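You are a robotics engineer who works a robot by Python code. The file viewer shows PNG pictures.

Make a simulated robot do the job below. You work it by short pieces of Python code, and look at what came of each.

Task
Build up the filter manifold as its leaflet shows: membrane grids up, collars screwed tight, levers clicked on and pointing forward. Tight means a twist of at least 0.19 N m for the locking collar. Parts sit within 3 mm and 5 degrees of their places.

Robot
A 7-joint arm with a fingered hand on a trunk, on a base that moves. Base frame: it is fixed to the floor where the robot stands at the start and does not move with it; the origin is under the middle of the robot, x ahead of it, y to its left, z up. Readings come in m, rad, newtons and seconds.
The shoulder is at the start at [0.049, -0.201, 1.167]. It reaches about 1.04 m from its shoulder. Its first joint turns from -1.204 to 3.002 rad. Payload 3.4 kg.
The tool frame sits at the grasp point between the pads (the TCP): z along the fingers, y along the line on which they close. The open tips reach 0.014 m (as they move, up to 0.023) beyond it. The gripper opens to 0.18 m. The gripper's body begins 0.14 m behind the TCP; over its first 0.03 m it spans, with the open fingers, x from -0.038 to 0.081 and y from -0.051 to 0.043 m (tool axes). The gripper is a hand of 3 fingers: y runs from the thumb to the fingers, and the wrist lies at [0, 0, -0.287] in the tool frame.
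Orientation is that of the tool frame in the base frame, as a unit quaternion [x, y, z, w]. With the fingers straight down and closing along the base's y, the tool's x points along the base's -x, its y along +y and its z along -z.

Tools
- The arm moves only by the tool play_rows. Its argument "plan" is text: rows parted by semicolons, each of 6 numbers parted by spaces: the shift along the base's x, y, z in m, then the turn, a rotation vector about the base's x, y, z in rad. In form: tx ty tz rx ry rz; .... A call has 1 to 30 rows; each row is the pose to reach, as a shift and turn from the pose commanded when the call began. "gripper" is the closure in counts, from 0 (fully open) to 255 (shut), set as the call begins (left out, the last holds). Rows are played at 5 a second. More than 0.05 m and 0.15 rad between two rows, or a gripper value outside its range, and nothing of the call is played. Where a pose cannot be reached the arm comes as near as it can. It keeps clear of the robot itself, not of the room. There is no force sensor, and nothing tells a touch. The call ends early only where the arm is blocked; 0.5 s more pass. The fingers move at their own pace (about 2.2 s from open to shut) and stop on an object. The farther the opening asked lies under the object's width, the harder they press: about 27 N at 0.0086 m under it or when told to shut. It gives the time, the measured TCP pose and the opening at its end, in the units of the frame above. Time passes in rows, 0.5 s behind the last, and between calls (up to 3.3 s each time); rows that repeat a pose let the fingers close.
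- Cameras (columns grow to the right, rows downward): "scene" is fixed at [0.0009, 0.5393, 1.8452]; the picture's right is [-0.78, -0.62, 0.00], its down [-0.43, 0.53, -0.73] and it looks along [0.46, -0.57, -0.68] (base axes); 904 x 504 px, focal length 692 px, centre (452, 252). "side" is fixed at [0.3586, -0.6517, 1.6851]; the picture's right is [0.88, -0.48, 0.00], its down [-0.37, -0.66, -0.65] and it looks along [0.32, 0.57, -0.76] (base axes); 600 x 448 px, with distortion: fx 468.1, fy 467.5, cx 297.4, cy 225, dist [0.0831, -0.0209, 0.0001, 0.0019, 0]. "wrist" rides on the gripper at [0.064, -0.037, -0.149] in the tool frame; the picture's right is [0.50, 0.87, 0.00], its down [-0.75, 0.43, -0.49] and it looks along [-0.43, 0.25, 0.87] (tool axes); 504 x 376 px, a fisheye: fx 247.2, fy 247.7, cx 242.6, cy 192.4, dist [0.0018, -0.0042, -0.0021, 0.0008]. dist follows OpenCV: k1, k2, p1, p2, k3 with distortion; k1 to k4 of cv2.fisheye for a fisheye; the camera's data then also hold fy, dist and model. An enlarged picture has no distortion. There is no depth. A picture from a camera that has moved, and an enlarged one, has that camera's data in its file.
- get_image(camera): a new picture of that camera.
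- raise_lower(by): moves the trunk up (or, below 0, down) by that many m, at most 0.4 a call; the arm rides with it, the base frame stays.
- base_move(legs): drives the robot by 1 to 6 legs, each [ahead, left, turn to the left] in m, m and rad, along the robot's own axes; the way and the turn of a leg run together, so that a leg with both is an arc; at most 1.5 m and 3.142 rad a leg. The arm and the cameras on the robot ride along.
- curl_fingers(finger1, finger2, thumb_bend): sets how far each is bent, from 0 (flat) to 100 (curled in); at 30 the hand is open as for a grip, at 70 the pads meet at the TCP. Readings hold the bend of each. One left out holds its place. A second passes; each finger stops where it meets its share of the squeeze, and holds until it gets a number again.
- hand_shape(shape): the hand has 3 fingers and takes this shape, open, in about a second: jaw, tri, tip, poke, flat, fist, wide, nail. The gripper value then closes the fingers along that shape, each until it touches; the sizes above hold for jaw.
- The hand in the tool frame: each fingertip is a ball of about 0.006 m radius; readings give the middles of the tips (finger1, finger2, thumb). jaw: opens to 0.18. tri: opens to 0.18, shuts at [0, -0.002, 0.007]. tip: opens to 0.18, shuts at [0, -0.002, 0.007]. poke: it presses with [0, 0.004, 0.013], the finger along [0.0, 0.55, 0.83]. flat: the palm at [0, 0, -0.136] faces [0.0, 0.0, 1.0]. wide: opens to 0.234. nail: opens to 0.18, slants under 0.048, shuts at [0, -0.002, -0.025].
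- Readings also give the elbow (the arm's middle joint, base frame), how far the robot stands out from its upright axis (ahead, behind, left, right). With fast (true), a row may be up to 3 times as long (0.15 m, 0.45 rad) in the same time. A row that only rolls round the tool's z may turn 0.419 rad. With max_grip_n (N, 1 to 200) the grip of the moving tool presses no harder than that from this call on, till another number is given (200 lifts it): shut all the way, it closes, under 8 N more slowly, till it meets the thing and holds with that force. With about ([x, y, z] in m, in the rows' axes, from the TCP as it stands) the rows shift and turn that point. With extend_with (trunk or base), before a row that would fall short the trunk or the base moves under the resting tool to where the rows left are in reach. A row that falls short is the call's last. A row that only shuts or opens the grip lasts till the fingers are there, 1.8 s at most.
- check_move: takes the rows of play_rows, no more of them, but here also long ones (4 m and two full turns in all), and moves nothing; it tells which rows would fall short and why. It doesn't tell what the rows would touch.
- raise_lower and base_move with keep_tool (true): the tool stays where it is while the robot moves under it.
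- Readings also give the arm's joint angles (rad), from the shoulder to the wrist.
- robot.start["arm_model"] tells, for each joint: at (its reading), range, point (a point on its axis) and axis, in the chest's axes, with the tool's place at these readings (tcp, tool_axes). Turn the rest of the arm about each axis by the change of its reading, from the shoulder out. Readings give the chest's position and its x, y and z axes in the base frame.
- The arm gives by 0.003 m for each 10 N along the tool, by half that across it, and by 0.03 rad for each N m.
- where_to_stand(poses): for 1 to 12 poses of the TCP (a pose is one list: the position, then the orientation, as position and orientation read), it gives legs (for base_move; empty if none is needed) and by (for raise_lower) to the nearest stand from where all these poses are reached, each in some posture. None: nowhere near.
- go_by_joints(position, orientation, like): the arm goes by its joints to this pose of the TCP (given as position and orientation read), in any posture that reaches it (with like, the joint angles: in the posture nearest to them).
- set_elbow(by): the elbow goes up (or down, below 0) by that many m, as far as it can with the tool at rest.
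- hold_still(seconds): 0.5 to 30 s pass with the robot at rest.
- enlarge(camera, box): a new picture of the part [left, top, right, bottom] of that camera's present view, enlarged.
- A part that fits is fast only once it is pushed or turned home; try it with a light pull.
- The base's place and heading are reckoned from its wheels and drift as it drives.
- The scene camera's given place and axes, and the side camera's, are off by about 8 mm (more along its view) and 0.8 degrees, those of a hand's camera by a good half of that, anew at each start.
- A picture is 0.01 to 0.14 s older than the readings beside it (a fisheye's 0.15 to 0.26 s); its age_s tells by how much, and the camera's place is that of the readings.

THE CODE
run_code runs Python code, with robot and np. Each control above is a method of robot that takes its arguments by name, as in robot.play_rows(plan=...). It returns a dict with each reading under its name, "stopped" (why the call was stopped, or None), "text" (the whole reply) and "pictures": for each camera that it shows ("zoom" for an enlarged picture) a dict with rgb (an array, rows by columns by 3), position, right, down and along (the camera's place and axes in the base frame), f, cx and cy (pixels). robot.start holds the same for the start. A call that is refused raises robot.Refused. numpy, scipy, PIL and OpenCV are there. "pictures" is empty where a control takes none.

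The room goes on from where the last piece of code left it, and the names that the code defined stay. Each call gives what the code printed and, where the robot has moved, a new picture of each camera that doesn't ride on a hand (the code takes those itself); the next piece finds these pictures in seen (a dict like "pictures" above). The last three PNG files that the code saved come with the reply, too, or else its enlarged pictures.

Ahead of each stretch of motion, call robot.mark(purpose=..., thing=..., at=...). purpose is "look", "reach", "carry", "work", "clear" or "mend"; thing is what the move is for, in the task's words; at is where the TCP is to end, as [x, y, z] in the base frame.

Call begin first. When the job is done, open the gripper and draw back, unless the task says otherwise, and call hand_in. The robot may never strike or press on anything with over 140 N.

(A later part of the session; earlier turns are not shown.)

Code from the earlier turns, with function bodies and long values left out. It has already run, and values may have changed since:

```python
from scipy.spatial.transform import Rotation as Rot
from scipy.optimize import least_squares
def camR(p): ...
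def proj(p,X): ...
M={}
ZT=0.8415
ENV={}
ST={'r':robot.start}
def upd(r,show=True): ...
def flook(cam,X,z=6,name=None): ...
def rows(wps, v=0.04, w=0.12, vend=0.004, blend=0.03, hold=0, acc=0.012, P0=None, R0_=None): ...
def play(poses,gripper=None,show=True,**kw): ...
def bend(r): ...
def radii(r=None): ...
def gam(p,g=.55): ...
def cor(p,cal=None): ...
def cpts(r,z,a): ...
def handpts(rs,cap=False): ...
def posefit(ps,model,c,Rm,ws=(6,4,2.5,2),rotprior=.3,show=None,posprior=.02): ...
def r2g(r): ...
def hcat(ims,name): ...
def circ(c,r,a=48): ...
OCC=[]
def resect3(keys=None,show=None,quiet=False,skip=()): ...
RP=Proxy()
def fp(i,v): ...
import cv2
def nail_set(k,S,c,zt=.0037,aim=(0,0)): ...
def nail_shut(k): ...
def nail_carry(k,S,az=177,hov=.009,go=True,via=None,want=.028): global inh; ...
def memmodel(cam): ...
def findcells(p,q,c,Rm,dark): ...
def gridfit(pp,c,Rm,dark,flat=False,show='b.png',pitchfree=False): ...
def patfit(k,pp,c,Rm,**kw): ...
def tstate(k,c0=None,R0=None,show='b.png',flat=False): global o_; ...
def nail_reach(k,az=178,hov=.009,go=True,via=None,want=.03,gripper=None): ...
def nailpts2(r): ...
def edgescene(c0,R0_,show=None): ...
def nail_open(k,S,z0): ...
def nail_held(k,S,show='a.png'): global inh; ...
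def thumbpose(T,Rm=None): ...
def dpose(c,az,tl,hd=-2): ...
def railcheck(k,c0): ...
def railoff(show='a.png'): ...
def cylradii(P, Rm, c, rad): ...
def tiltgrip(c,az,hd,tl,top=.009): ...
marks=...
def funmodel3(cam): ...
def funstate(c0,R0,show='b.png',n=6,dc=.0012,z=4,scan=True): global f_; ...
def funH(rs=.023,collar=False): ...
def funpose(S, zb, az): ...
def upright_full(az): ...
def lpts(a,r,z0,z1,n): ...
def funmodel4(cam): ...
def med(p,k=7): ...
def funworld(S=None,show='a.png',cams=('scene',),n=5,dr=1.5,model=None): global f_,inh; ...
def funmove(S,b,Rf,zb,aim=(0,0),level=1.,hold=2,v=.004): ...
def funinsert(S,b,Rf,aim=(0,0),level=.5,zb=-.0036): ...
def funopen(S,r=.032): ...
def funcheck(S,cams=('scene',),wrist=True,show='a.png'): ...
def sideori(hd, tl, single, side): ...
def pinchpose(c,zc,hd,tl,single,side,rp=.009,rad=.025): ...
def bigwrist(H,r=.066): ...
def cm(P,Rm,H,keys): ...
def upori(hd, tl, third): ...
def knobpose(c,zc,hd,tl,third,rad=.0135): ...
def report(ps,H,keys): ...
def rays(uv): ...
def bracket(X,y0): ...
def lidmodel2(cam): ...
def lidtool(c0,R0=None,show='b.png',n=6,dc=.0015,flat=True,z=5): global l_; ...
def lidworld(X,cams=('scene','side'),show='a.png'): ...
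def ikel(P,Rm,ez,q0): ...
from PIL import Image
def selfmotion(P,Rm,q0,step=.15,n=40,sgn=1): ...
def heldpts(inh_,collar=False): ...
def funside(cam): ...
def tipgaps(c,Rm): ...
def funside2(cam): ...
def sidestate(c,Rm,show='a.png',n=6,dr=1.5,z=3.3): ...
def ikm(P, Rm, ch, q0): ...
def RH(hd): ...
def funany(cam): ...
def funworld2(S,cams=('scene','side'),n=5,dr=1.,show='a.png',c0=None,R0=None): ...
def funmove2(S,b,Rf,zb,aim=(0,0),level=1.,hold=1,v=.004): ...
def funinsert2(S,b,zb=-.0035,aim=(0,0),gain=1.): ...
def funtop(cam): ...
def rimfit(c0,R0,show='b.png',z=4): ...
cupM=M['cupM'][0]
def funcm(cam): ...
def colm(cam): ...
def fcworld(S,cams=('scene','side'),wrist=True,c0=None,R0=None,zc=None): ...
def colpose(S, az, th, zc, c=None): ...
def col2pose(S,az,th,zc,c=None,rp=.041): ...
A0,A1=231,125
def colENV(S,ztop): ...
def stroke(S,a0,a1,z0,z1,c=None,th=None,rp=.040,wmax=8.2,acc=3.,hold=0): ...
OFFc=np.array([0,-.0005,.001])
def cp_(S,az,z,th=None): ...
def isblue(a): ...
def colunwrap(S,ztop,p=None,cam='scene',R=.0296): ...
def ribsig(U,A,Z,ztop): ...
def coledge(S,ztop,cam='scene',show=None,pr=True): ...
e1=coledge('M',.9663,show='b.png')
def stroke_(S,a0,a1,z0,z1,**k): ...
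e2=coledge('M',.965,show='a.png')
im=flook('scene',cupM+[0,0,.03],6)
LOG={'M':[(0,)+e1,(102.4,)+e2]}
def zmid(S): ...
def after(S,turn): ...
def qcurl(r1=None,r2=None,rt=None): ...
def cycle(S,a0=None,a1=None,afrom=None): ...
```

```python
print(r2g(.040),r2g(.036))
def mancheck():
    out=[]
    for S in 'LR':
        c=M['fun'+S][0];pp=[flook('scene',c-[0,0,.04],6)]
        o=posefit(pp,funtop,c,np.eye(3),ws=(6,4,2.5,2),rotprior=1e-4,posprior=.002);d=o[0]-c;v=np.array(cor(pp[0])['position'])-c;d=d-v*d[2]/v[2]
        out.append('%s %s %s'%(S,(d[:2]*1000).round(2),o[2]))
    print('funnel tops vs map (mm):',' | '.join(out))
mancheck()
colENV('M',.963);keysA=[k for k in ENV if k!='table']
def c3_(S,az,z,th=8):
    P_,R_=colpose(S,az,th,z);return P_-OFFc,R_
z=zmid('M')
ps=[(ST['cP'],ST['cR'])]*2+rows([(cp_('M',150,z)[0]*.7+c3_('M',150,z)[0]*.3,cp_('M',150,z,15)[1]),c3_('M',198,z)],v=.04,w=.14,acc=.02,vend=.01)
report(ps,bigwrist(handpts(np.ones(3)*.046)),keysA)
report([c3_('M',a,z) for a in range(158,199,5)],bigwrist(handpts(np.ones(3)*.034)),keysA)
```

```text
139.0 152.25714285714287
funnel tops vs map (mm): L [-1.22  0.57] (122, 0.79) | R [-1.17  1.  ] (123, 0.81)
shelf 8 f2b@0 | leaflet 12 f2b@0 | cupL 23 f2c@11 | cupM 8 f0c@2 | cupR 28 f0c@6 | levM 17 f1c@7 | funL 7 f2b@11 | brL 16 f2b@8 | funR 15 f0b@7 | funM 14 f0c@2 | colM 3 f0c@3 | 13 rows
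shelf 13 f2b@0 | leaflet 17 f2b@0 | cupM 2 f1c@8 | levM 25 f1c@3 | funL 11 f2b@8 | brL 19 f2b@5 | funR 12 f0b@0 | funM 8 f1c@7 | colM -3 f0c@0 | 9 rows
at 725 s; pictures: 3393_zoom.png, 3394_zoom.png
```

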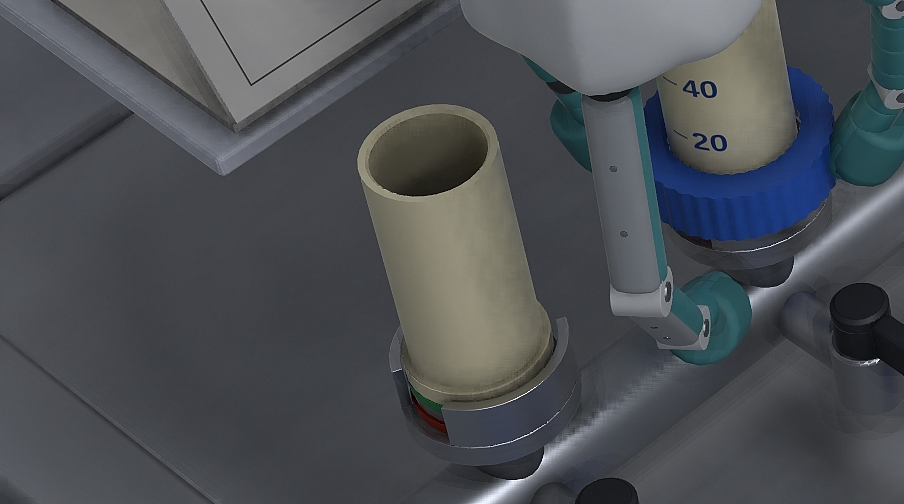

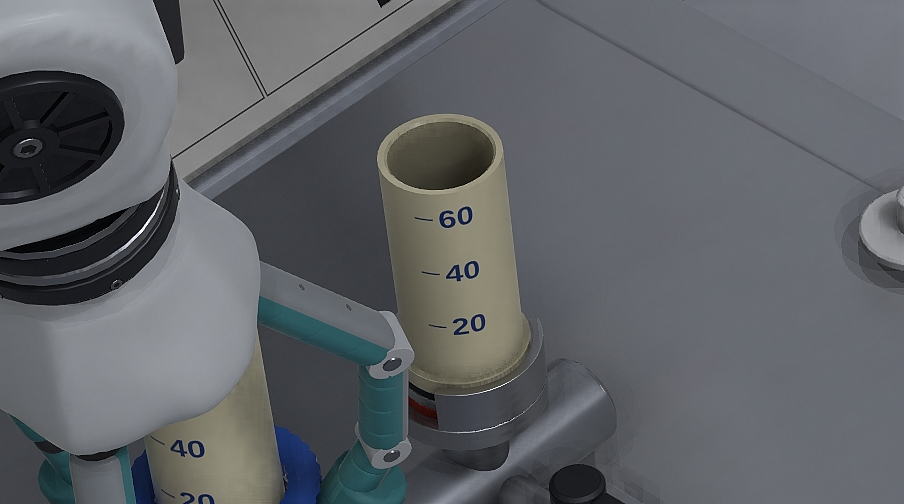

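```python
import glob,os
fs=sorted(glob.glob('**/*_zoom.png',recursive=True),key=os.path.getmtime)[-5:];print(os.getcwd(),fs)
def cupfit(S):
    c=M['cup'+S][0];p=flook('scene',c,6)
    def mod(cam):
        a0=np.arctan2(cam[1],cam[0]);A=np.radians(np.arange(0,360,3.));da=(np.degrees(A)-178+180)%360-180
        return [cpts(.0254,0,A[(abs(da)<60)]),cpts(.0222,0,A[(abs(da)<60)]),cpts(.0254,0,A[(abs(da+125)<25)]),cpts(.0254,0,A[(abs(da-50)<20)])]
    o=posefit([p],mod,c,np.eye(3),ws=(5,3,2),rotprior=1e-4,posprior=.001);d=o[0]-c;v=np.array(cor(p)['position'])-c;d=d-v*d[2]/v[2]
    return (d[:2]*1000).round(2),o[2],marks(p,np.r_[circ(c,.0254,60),circ(c,.0222,60)],None)[130:380,300:600]
a=cupfit('L');b_=cupfit('R');print(a[:2],b_[:2]);hcat([np.array(Image.fromarray(x[2]).resize((750,625))) for x in (a,b_)],'a.png')
```

```text
/workdir/runs/start0 ['pics/1578_zoom.png', 'pics/2714_zoom.png', 'pics/2868_zoom.png', 'pics/2194_zoom.png', 'pics/123_zoom.png']
(array([-0.04, -0.05]), (106, 0.98)) (array([ 0.01, -0.04]), (88, 0.86))
at 725 s; pictures: a.png
```

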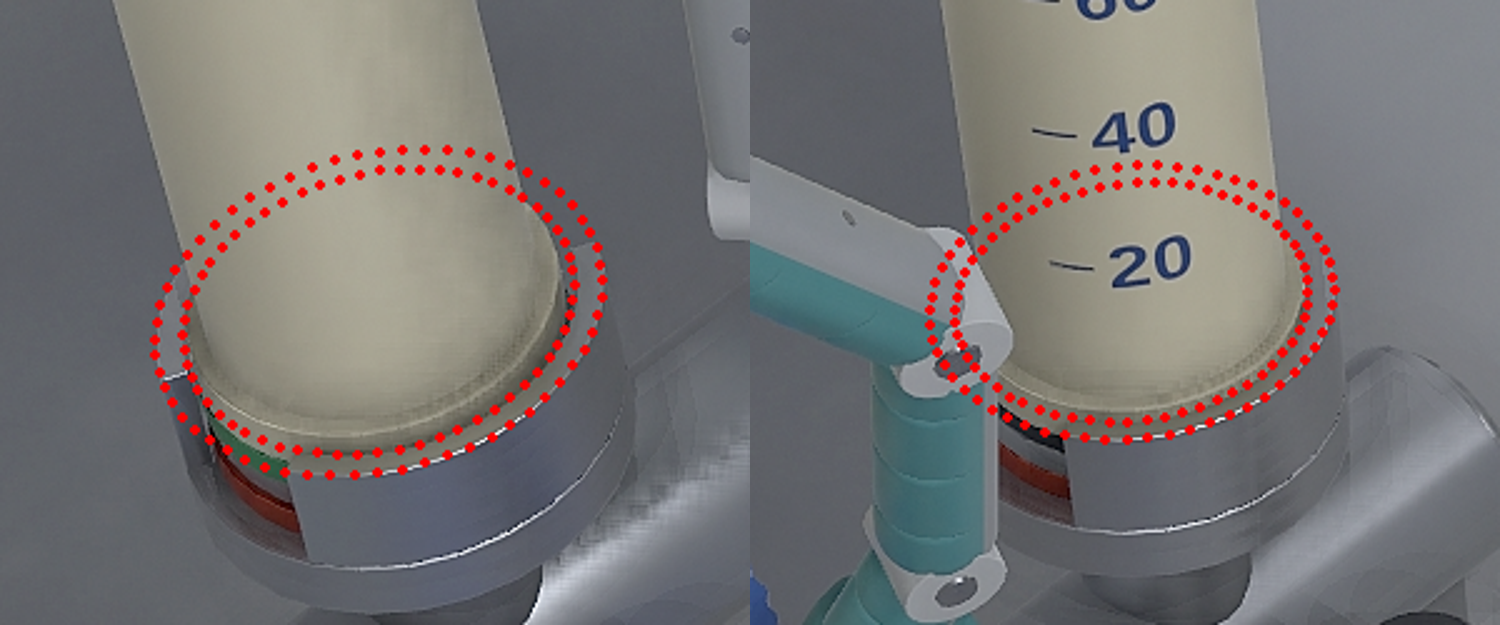

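```python
r=play(ps,gripper=142);print(radii())
print(coledge('M',.963))
P3,R3=c3_('M',198,z)
play([(P3,R3)],gripper=255,max_grip_n=20);print(radii())
after('M',0)
def twist3(S,a0,a1,z,step=5.,hold=0):
    n=int(np.ceil(abs(a0-a1)/step));ps=[c3_(S,a,z) for a in np.linspace(a0,a1,n+1)[1:]];play(ps+[ps[-1]]*hold,show=False);return after(S,a0-a1)
twist3('M',198,184,z)
```

```text
t 729.3 stop None P [ 0.7325 -0.0209  0.9622] open 0.0806 bend [52.0, 52.0, 52.0] q [2.1, 0.29, -2.01, 1.38, -1.18, 1.26, -0.38] | err mm [ 0.7 -2.3  1.1] deg [ 0.06  0.4  -0.19]
(array([0.0469, 0.0454, 0.0469]), array([0.0064, 0.0074, 0.0073]))
t 729.3 collar M bottom -6.63 mm phase 9.71 amp 0.30 slope 0.06 n 238
(np.float64(-6.62994036599307), np.float64(9.706135180312694))
t 731.6 stop None P [ 0.7337 -0.0195  0.9618] open 0.0552 bend [58.0, 59.0, 57.0] q [2.1, 0.28, -2.01, 1.37, -1.18, 1.26, -0.38] | err mm [ 1.9 -0.9  0.7] deg [-0.04  0.41 -0.31]
(array([0.0341, 0.0321, 0.0333]), array([0.0069, 0.0069, 0.0061]))
t 731.6 collar M bottom -6.63 (sank 0.04) phase 9.91 turned 10.0 of 0, total 599 | err mm [ 1.9 -0.9  0.7] deg [-0.04  0.41 -0.31] r [34.1 32.1 33.3] None
t 732.7 collar M bottom -6.67 (sank 0.04) phase 7.82 turned 12.1 of 14, total 611 | err mm [ 1.8 -0.8  0.9] deg [ 0.07  0.28 -0.05] r [33.6 32.1 33.3] None
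at 733 s; pictures: scene, side, a.png
```

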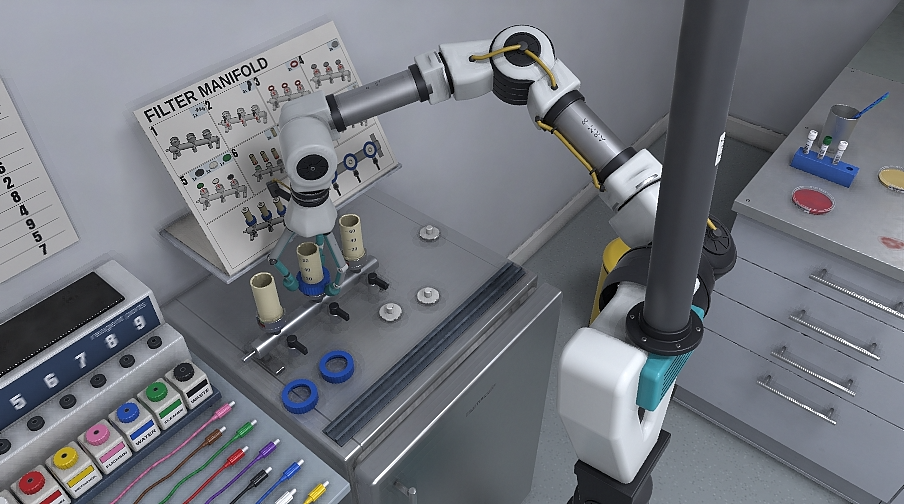

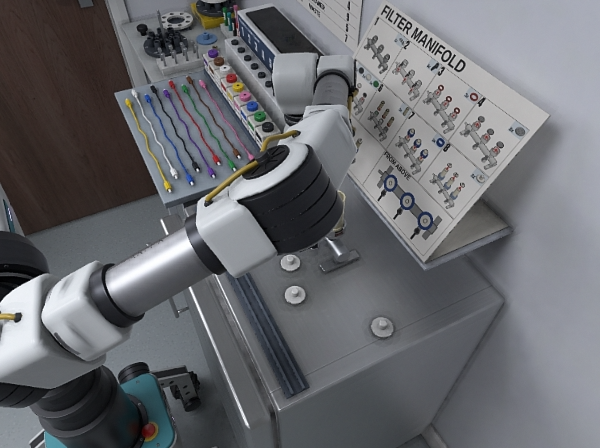

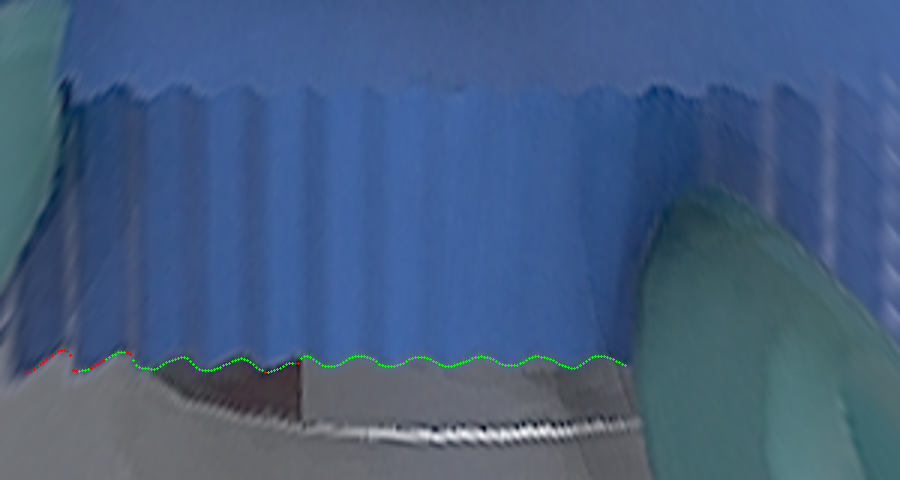

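```python
def tw(S,a0,a1,z):
    a,zb0,ph0=LOG[S][-1];n=int(np.ceil(abs(a0-a1)/4));play([c3_(S,x,z) for x in np.linspace(a0,a1,n+1)[1:]],show=False)
    zb,ph=coledge(S,M['cup'+S][0][2]+zb0/1000+.018,pr=False,show='a.png');d=(ph0-ph+1.5)%10-1.5;LOG[S].append((a+d,zb,ph))
    print('t %.1f az %.0f bottom %.2f phase %.2f turned %.2f of %.0f'%(ST['r']['t'],a1,zb,ph,d,a0-a1),'| err mm',((ST['P']-ST['cP'])*1000).round(1),'deg',np.degrees(Rot.from_matrix(ST['R']@ST['cR'].T).as_rotvec()).round(2),'r',(radii()[0]*1000).round(1));return d
d=tw('M',184,178,z)
if d>2: d=tw('M',178,172,z)
print(cupfit('L')[:2],cupfit('R')[:2])
```

```text
t 733.5 az 178 bottom -6.72 phase 1.25 turned 6.57 of 6 | err mm [ 0.8 -1.5 -0. ] deg [ 0.08  0.04 -0.09] r [33.6 32.1 33.3]
t 734.3 az 172 bottom -6.73 phase 5.26 turned 5.99 of 6 | err mm [ 0.9 -1.6 -0.1] deg [0.02 0.4  0.16] r [33.6 32.5 33.3]
(array([-0.04, -0.03]), (105, 1.0)) (array([ 0.04, -0.  ]), (98, 0.91))
at 734 s; pictures: scene, side, a.png
```

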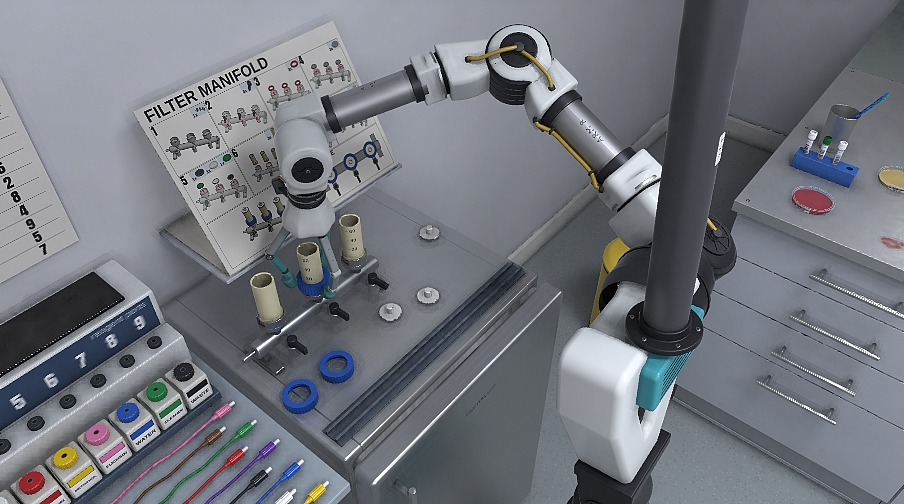

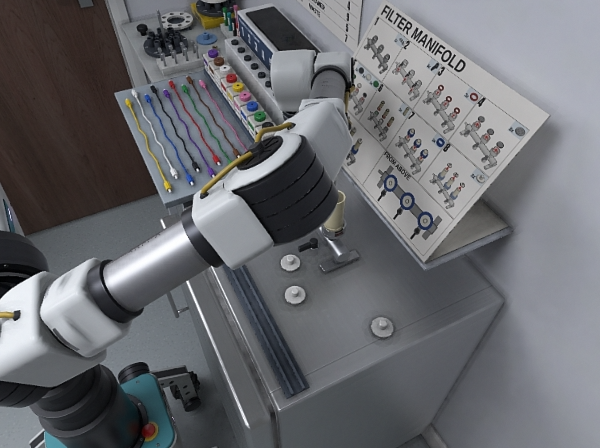

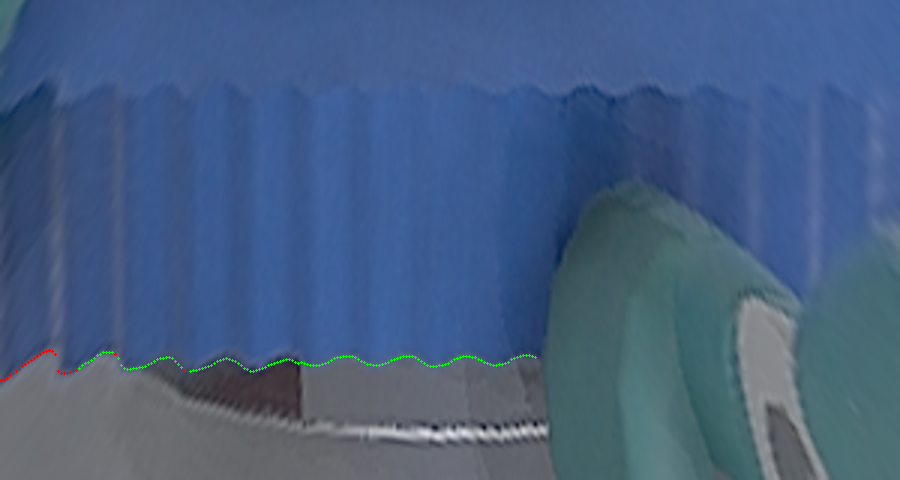

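```python
d=tw('M',172,165,z)
if d>2: d=tw('M',165,158,z)
OCC[:]=[];resect3()
```

```text
t 735.0 az 165 bottom -6.77 phase 8.49 turned 6.77 of 7 | err mm [ 1.  -1.6 -0.1] deg [-0.01  0.26  0.43] r [33.6 32.5 33.3]
t 735.9 az 158 bottom -6.86 phase 1.23 turned 7.26 of 7 | err mm [ 0.8 -1.6 -0.1] deg [0.23 0.08 0.05] r [33.6 32.5 33.3]
resect 0.59 ['lid1 39/48', 'cupM 4/35', 'cupR 25/32'] true-cmd mm [ 1.  -1.5 -1.9] deg [-0.34  0.65  0.62] true-read [ 0.2  0.1 -1.7]
at 736 s; pictures: scene, side, a.png
```

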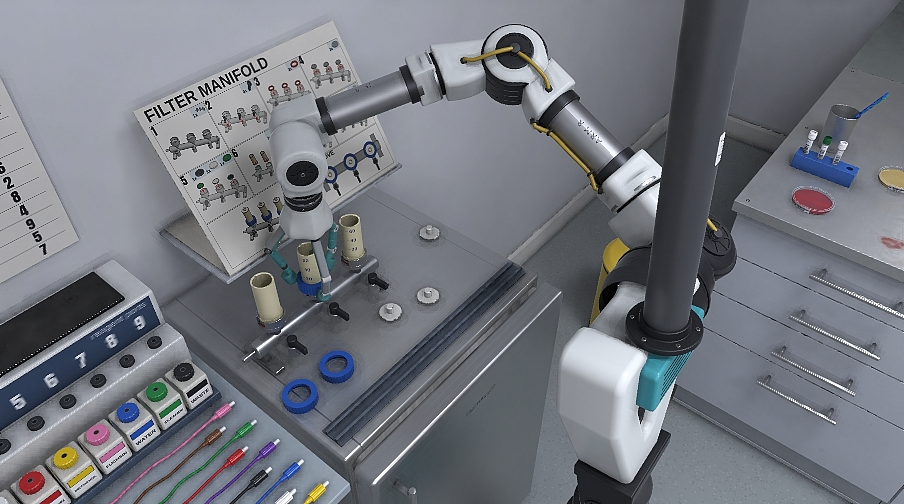

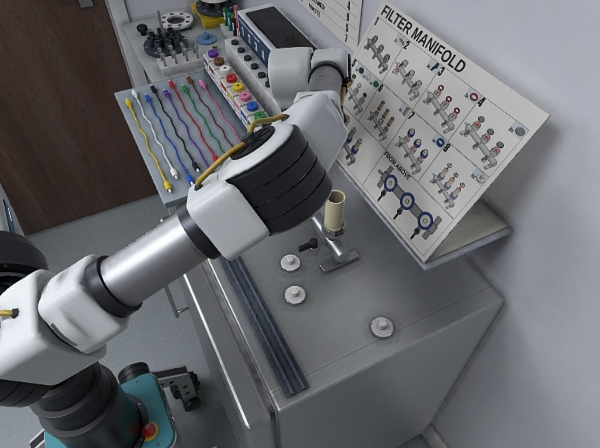

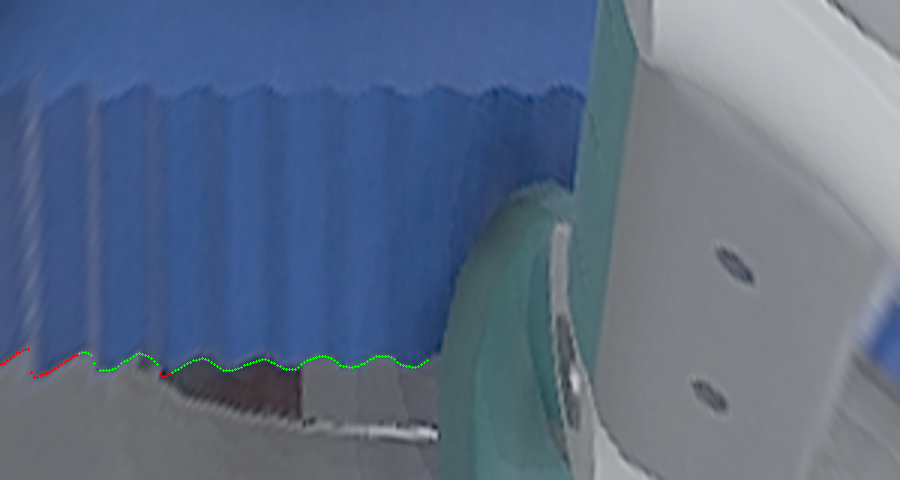

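```python
def back3(S,afrom,a0,z,g=150):
    n=int(np.ceil(abs(a0-afrom)/8.2));ps=[c3_(S,afrom,z)]*3+[c3_(S,x,z) for x in np.linspace(afrom,a0,n+1)[1:]];play(ps,gripper=g,show=False);print('open r',(radii()[0]*1000).round(1))
z=zmid('M')
back3('M',158,200,z);e=coledge('M',.9627);LOG['M'].append((628,)+e)
play([c3_('M',200,z)],gripper=255,show=False)
for a0,a1 in ((200,192),(192,184),(184,176),(176,168),(168,160)):
    d=tw('M',a0,a1,z)
    if d<3: break
```

```text
open r [43.3 42.3 43.7]
t 739.2 collar M bottom -6.85 mm phase 1.25 amp 0.32 slope 0.05 n 238
t 741.7 az 192 bottom -6.90 phase 2.71 turned -1.47 of 8 | err mm [-0.1  0.9  0.6] deg [-0.08 -0.    0.12] r [35.5 31.9 30.6]
at 742 s; pictures: scene, side, a.png
```

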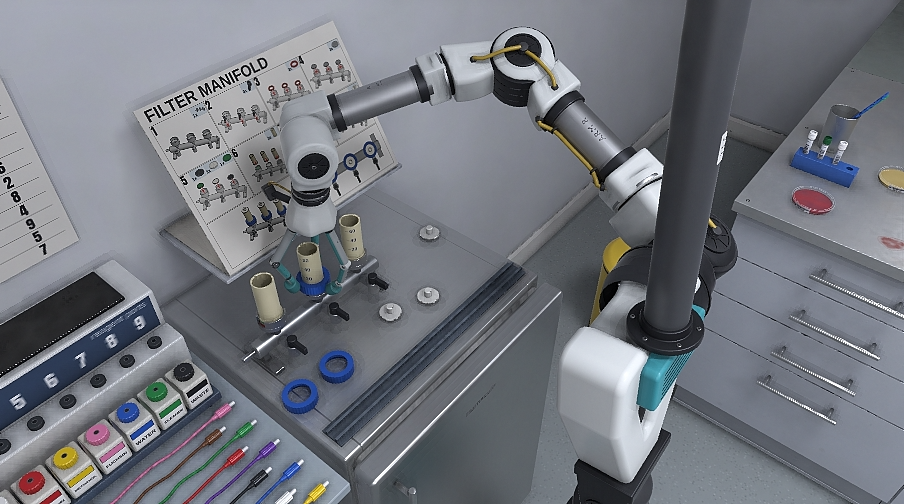

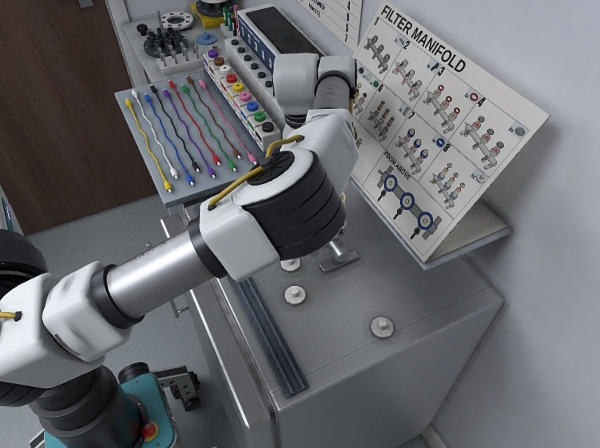

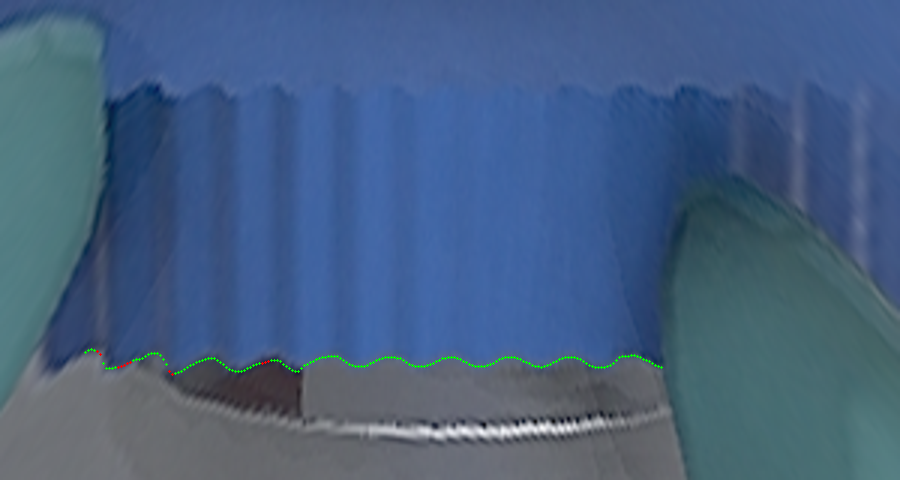

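```python
LOG['M'][-1]=(636.5,)+LOG['M'][-1][1:]
play([c3_('M',x,z) for x in np.linspace(192,158,6)[1:]],show=False);after('M',34)
```

```text
t 743.3 collar M bottom -7.05 (sank 0.16) phase 8.92 turned 23.8 of 34, total 660 | err mm [ 0.6 -1.2 -0.8] deg [-0.19  0.29  0.12] r [34.  32.5 31.3] None
at 743 s; pictures: scene, side, a.png
```

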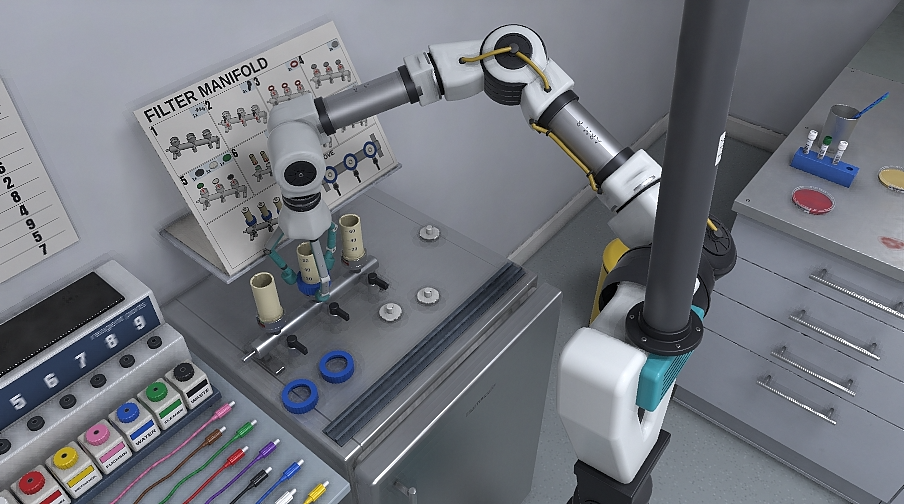

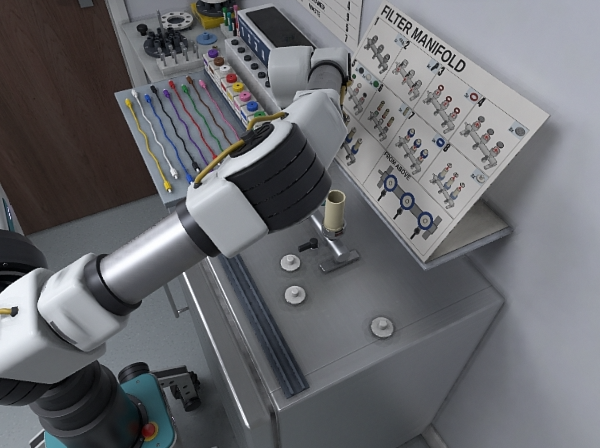

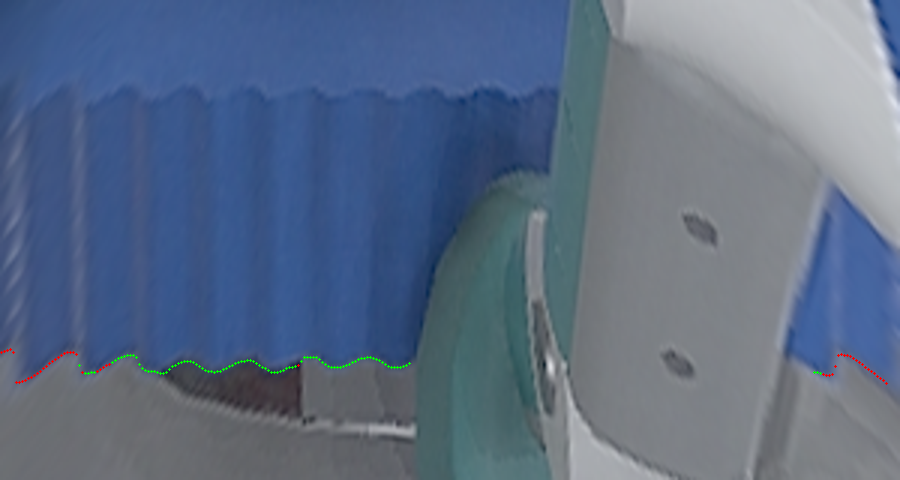

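```python
LOG['M'][-1]=(670.,)+LOG['M'][-1][1:]
z=zmid('M')
ps=rows([(cp_('M',190,z,14)[0]*.7+c3_('M',190,z)[0]*.3,cp_('M',190,z,14)[1]),cp_('M',A0,z)],v=.04,w=.14,acc=.02,vend=.01)
report(ps,bigwrist(handpts(np.array([.047,.039,.047]))),keysA)
qcurl(.046,.038,.046);play(ps,show=False)
RG=.032
qcurl(RG,.025,RG);print(radii());e=coledge('M',.9625);LOG['M'].append((670,)+e)
play(stroke_('M',A0,A1,z,z-.0006,acc=4.2),show=False);d=after('M',A0-A1)
```

```text
shelf 7 f0b@10 | leaflet 12 f0b@10 | cupL 25 f2c@4 | cupM 9 f1c@0 | cupR 23 f0c@0 | levM 16 f1c@4 | funL 12 f2b@3 | brL 20 f2b@2 | funR 8 f0b@0 | funM 15 f1c@0 | colM 4 f1c@0 | 11 rows
(array([0.0385, 0.0265, 0.0339]), array([0.0082, 0.007 , 0.0067]))
t 748.5 collar M bottom -7.03 mm phase 0.49 amp 0.30 slope -0.01 n 140
t 751.7 collar M bottom -7.62 (sank 0.60) phase 9.97 turned 110.5 of 106, total 781 | err mm [2.7 0.8 1.9] deg [ 0.14 -0.1   0.71] r [39.7 26.5 33.9] None
at 752 s; pictures: scene, side, a.png
```

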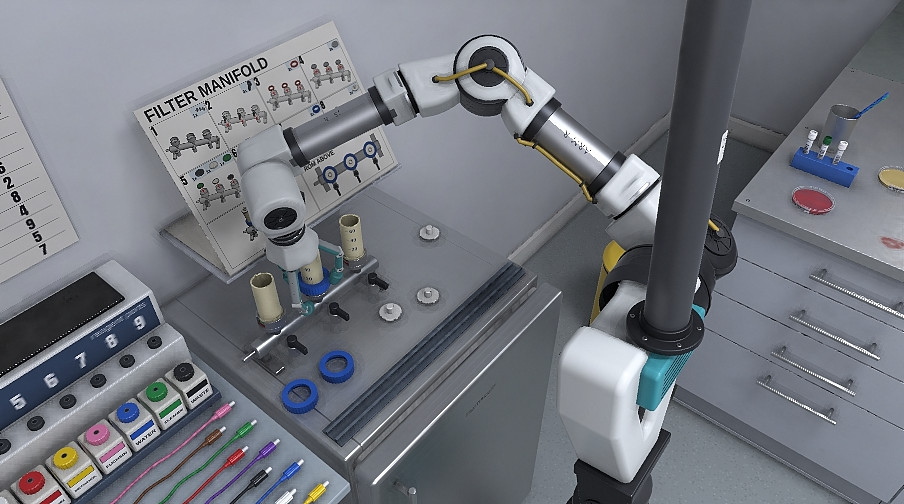

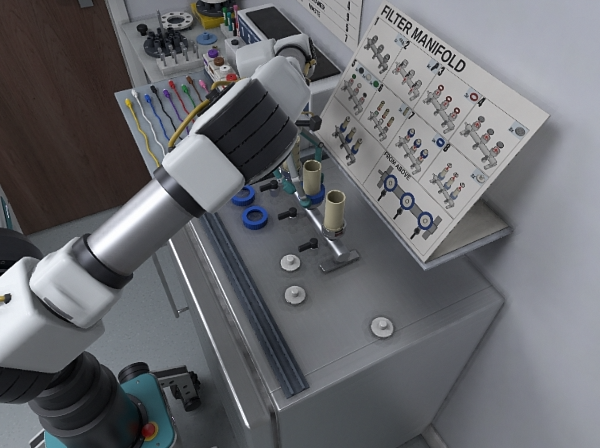

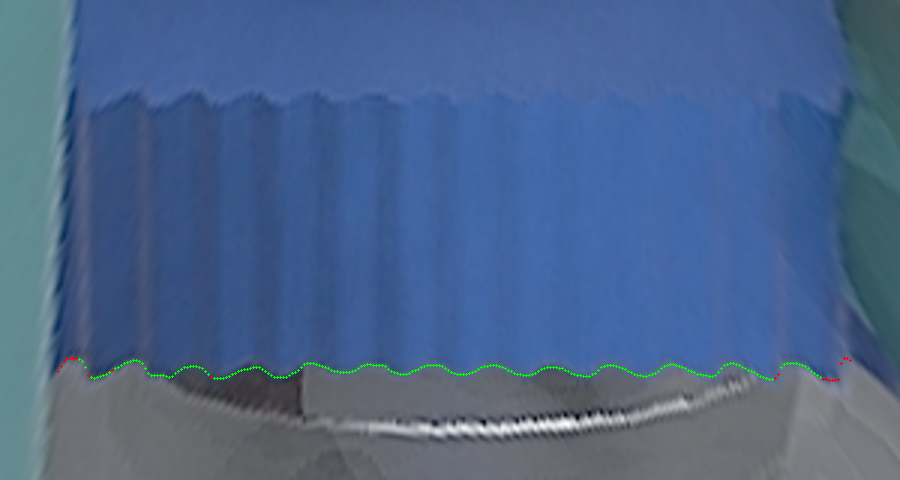

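```python
LOG['M'][-1]=(769.,)+LOG['M'][-1][1:]
def wsnap(n=3):
    ps_=[RP.get_image(camera='wrist')['pictures']['wrist'] for i in range(n)];p=ps_[0];p['rgb']=np.mean([x['rgb'] for x in ps_],0).astype(np.uint8);p['cam']='wrist';return p
def wrays(p,uv):
    K=np.array([[p['f'],0,p['cx']],[0,p.get('fy',p['f']),p['cy']],[0,0,1]]);u=cv2.fisheye.undistortPoints(uv.reshape(-1,1,2).astype(np.float64),K,np.array(p['dist'],float)).reshape(-1,2)
    v=np.c_[u,np.ones(len(u))];v/=np.linalg.norm(v,axis=1)[:,None];return v@camR(p)
def wturn(pa,pb):
    # small rigid motion of the wrist camera between two pictures, from points on the static scene
    ga,gb=[cv2.cvtColor(p['rgb'].astype(np.uint8),cv2.COLOR_RGB2GRAY) for p in (pa,pb)]
    Hh_,W_=ga.shape;mask=np.zeros_like(ga);cv2.circle(mask,(int(pa['cx']),int(pa['cy'])),262,255,-1)
    for rs in (radii()[0],np.array([.046,.025,.046]),np.array([.034,.034,.034])):
        Hp=handpts(rs,True);X=Hp[0]@ST['R'].T+ST['P'];dd=np.linalg.norm(X-np.array(pa['position']),axis=1)
        for (u,v),r_,d_,n_ in zip(proj(pa,X),Hp[1],dd,Hp[2]):
            if n_[0] in 'fc' and n_!='cam' and np.isfinite(u+v): cv2.circle(mask,(int(u),int(v)),int(r_/d_*250*1.5+14),0,-1)
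    pts=cv2.goodFeaturesToTrack(ga,400,.01,6,mask=mask);nx,st,er=cv2.calcOpticalFlowPyrLK(ga,gb,pts,None,winSize=(15,15),maxLevel=2)
    ok=st.ravel()==1;a=wrays(pa,pts[ok]);b=wrays(pa,nx[ok]);C=np.array(pa['position'])
    t=np.where(a[:,2]<-.05,(ZT+.02-C[2])/np.minimum(a[:,2],-.05),1.);nl=np.array([-.87,0,.5]);tl=((np.array([.795,0,1.02])-C)@nl)/np.minimum(a@nl,-1e-3);hl=C+a*tl[:,None]
    t=np.where((hl[:,2]>1.01)&(hl[:,2]<1.3)&(abs(hl[:,1]+.1)<.24),tl,np.minimum(t,1.));X=C+a*t[:,None]
    def f(x):
        v=Rot.from_rotvec(-x[3:]).apply(X-ST['P']-x[:3])-(C-ST['P']);v/=np.linalg.norm(v,axis=1)[:,None];return ((v-b)*250).ravel()
    s=least_squares(f,np.zeros(6),loss='cauchy',f_scale=.1,x_scale=[1e-3]*3+[.005]*3)
    print('hand moved mm',(s.x[:3]*1000).round(2),'deg',np.degrees(s.x[3:]).round(3),len(a),'med res %.2f'%np.median(abs(s.fun)));return s.x
wa=wsnap()
qcurl(.046,None,.046);print('read err deg',np.degrees(Rot.from_matrix(ST['R']@ST['cR'].T).as_rotvec()).round(2),((ST['P']-ST['cP'])*1000).round(1))
wb=wsnap();wturn(wa,wb);coledge('M',.962)
hcat([wa['rgb'],wb['rgb']],'a.png')
```

```text
read err deg [ 0.13 -0.12  1.02] [-12.   14.1   0.4]
hand moved mm [-1.14 -0.31 -0.13] deg [ 0.076  0.297 -3.743] 305 med res 0.31
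t 752.8 collar M bottom -7.61 mm phase 8.84 amp 0.30 slope 0.00 n 242
at 753 s; pictures: scene, side, a.png
```

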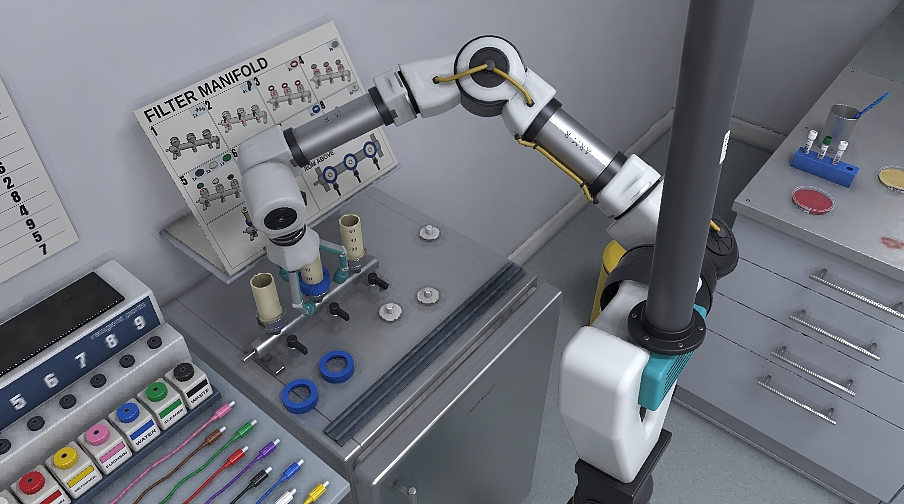

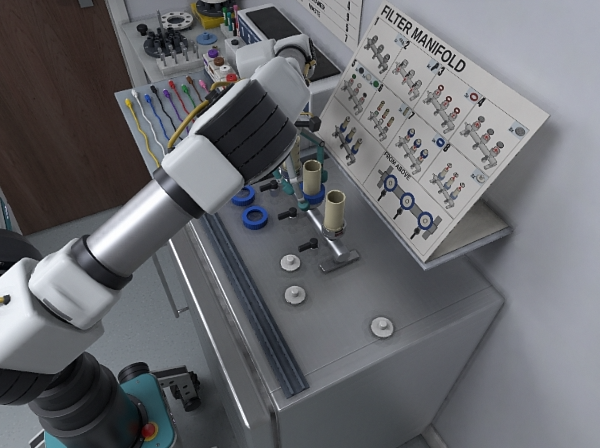

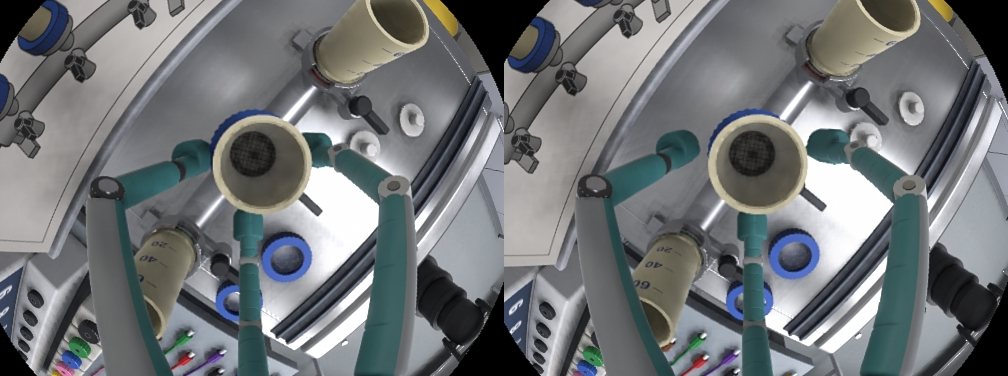

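```python
def qcurl(r1=None,r2=None,rt=None):
    a={k:round(float(bend(v)),1) for k,v in (('finger1',r1),('finger2',r2),('thumb_bend',rt)) if v is not None}
    return upd(RP.curl_fingers(**a),False)
def cycle(S,a0=None,a1=None,afrom=None,opened=False,rg=(.032,.035)):
    a0=A0 if a0 is None else a0;a1=A1 if a1 is None else a1;afrom=A1 if afrom is None else afrom
    z=zmid(S);zc=ST['cP'][2]-cp_(S,afrom,z)[0][2]+z
    if not opened: qcurl(.046,None,.046)
    r=play(stroke_(S,afrom,a0,zc,z,acc=4.2),show=False)
    if r['stopped']: return 0
    qcurl(rg[0],None,rg[1])
    r=play(stroke_(S,a0,a1,z,z-.002*(a0-a1)/360,acc=4.2),show=False)
    return after(S,a0-a1)
d=cycle('M',opened=True)
if d>95: d=cycle('M')
```

```text
t 760.4 collar M bottom -8.22 (sank 0.60) phase 2.75 turned 107.2 of 106, total 876 | err mm [ 1.2 -2.4  0.9] deg [-0.04  0.04 -0.06] r [38.9 26.5 37.4] None
t 769.2 collar M bottom -8.80 (sank 0.58) phase 5.60 turned 107.2 of 106, total 983 | err mm [ 1.5 -0.2  2.2] deg [ 0.12  0.2  -0.07] r [38.9 26.5 37.2] None
at 769 s; pictures: scene, side, a.png
```

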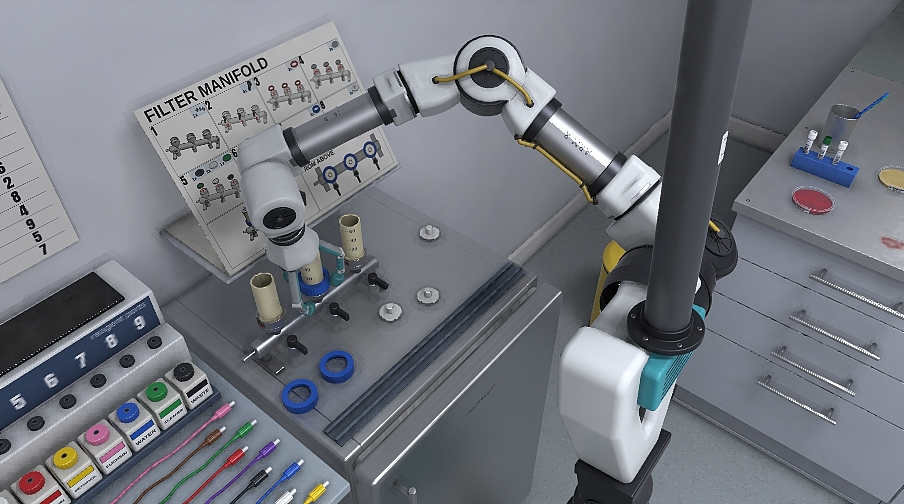

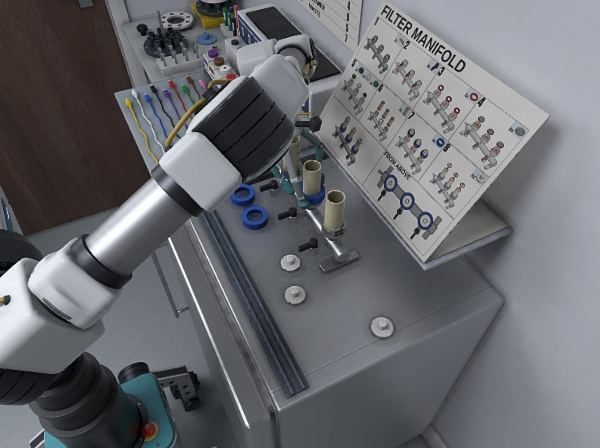

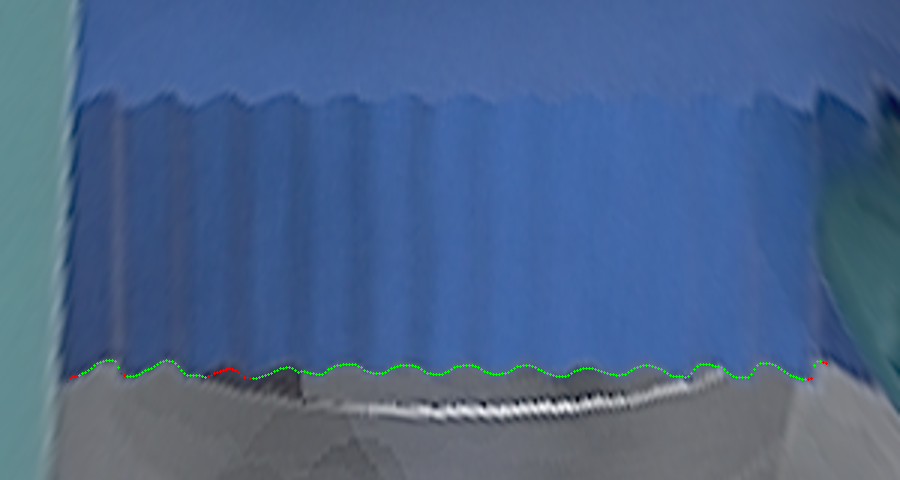

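```python
S='M';z=zmid(S);zc=ST['cP'][2]-cp_(S,A1,z)[0][2]+z
qcurl(.046,None,.046);play(stroke_(S,A1,A0,zc,z,acc=4.2),show=False);qcurl(.032,None,.035)
play(stroke_(S,A0,165,z,z-.0003,acc=4.2,hold=1),show=False);after(S,A0-165)
def tw2(S,a0,a1,z):
    a,zb0,ph0=LOG[S][-1];n=int(np.ceil(abs(a0-a1)/4));play([cp_(S,x,z) for x in np.linspace(a0,a1,n+1)[1:]],show=False)
    zb,ph=coledge(S,M['cup'+S][0][2]+zb0/1000+.018,pr=False,show='a.png');d=(ph0-ph+.5)%10-.5;LOG[S].append((a+d,zb,ph))
    print('t %.1f az %.0f bottom %.2f phase %.2f turned %.2f of %.0f'%(ST['r']['t'],a1,zb,ph,d,a0-a1),'| err mm',((ST['P']-ST['cP'])*1000).round(1),'deg',np.degrees(Rot.from_matrix(ST['R']@ST['cR'].T).as_rotvec()).round(2),'r',(radii()[0]*1000).round(1));return d
for a in (165,157,149,141,133):
    d=tw2(S,a,a-8,z-.0004);alast=a-8
    if d<3: break
```

```text
t 777.5 collar M bottom -9.09 (sank 0.28) phase 5.79 turned 49.8 of 66, total 1033 | err mm [-0.6 -0.4  0.5] deg [-0.01  0.24  0.06] r [36.9 26.5 32.7] None
t 778.3 az 157 bottom -9.13 phase 7.94 turned 7.84 of 8 | err mm [-0.6 -0.1  0.5] deg [-0.21 -0.15  0.05] r [36.9 26.5 32.7]
t 779.0 az 149 bottom -9.16 phase 1.47 turned 6.47 of 8 | err mm [-1.2  0.6  1.8] deg [0.21 0.07 0.52] r [37.1 26.5 32.7]
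t 780.0 az 141 bottom -9.25 phase 3.46 turned 8.02 of 8 | err mm [-1.1 -0.4  1.2] deg [ 0.3  -0.05  0.36] r [34.1 26.5 34.8]
t 781.1 az 133 bottom -9.18 phase 2.70 turned 0.76 of 8 | err mm [-1.8  3.2  0.6] deg [-0.07  0.06  0.41] r [46.7 26.5 31.9]
at 781 s; pictures: scene, side, a.png
```

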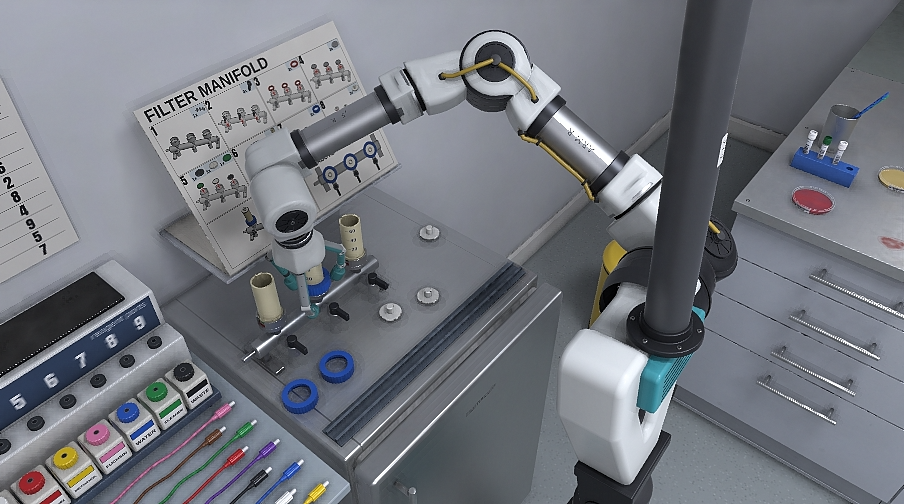

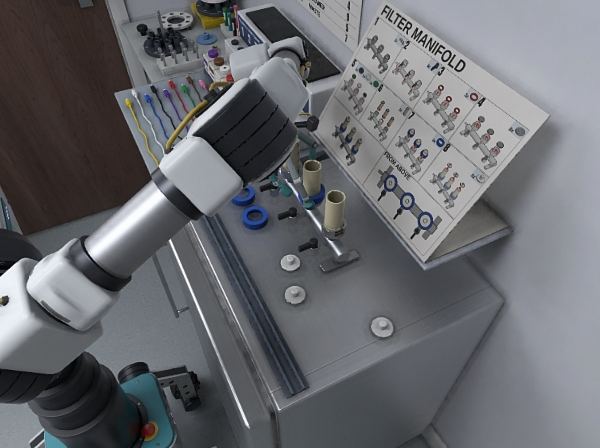

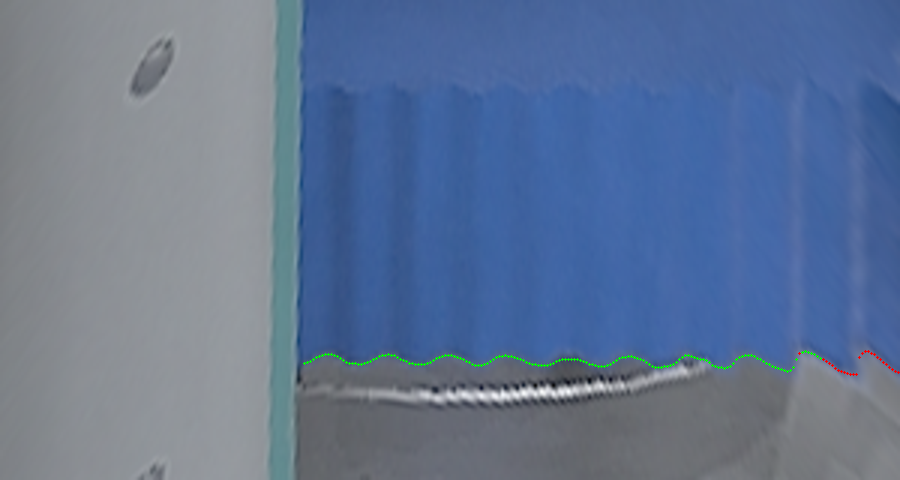

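```python
print(cupfit('L')[:2],cupfit('R')[:2])
z=zmid('M');colENV('M',.9605)
ps=[(ST['cP'],ST['cR'])]*3+rows([(cp_('M',155,z)[0]*.7+c3_('M',155,z)[0]*.3,cp_('M',155,z,15)[1]),c3_('M',192,z)],v=.04,w=.14,acc=.02,vend=.01,hold=1)
report(ps,bigwrist(handpts(np.ones(3)*.047)),keysA)
play(ps,gripper=140);print(radii())
e=coledge('M',.9605);LOG['M'].append((1066,)+e)
print(cupfit('L')[:2],cupfit('R')[:2])
```

```text
(array([-0.04, -0.05]), (106, 0.99)) (array([ 0.03, -0.04]), (89, 0.87))
shelf 13 f2b@0 | leaflet 18 f0b@12 | cupL 23 f2c@12 | cupM 9 f0c@3 | valveM 29 f1c@6 | cupR 26 f0c@6 | levM 14 f1c@7 | funL 8 f2b@12 | brL 18 f2b@8 | funR 14 f0b@7 | funM 15 f0c@3 | colM 4 f0c@3 | 14 rows
t 785.2 stop None P [ 0.7327 -0.0203  0.9589] open 0.0817 bend [52.0, 52.0, 52.0] q [2.1, 0.28, -2.01, 1.38, -1.2, 1.27, -0.27] | err mm [ 0.9 -1.8  0.4] deg [0.05 0.09 0.13]
(array([0.0481, 0.0459, 0.0478]), array([0.009 , 0.0085, 0.0076]))
t 785.2 collar M bottom -9.23 mm phase 6.77 amp 0.32 slope -0.01 n 217
(array([-0.05, -0.03]), (107, 0.98)) (array([ 0.01, -0.1 ]), (84, 0.87))
at 785 s; pictures: scene, side, 3472_zoom.png, 3473_zoom.png, 3474_zoom.png
```

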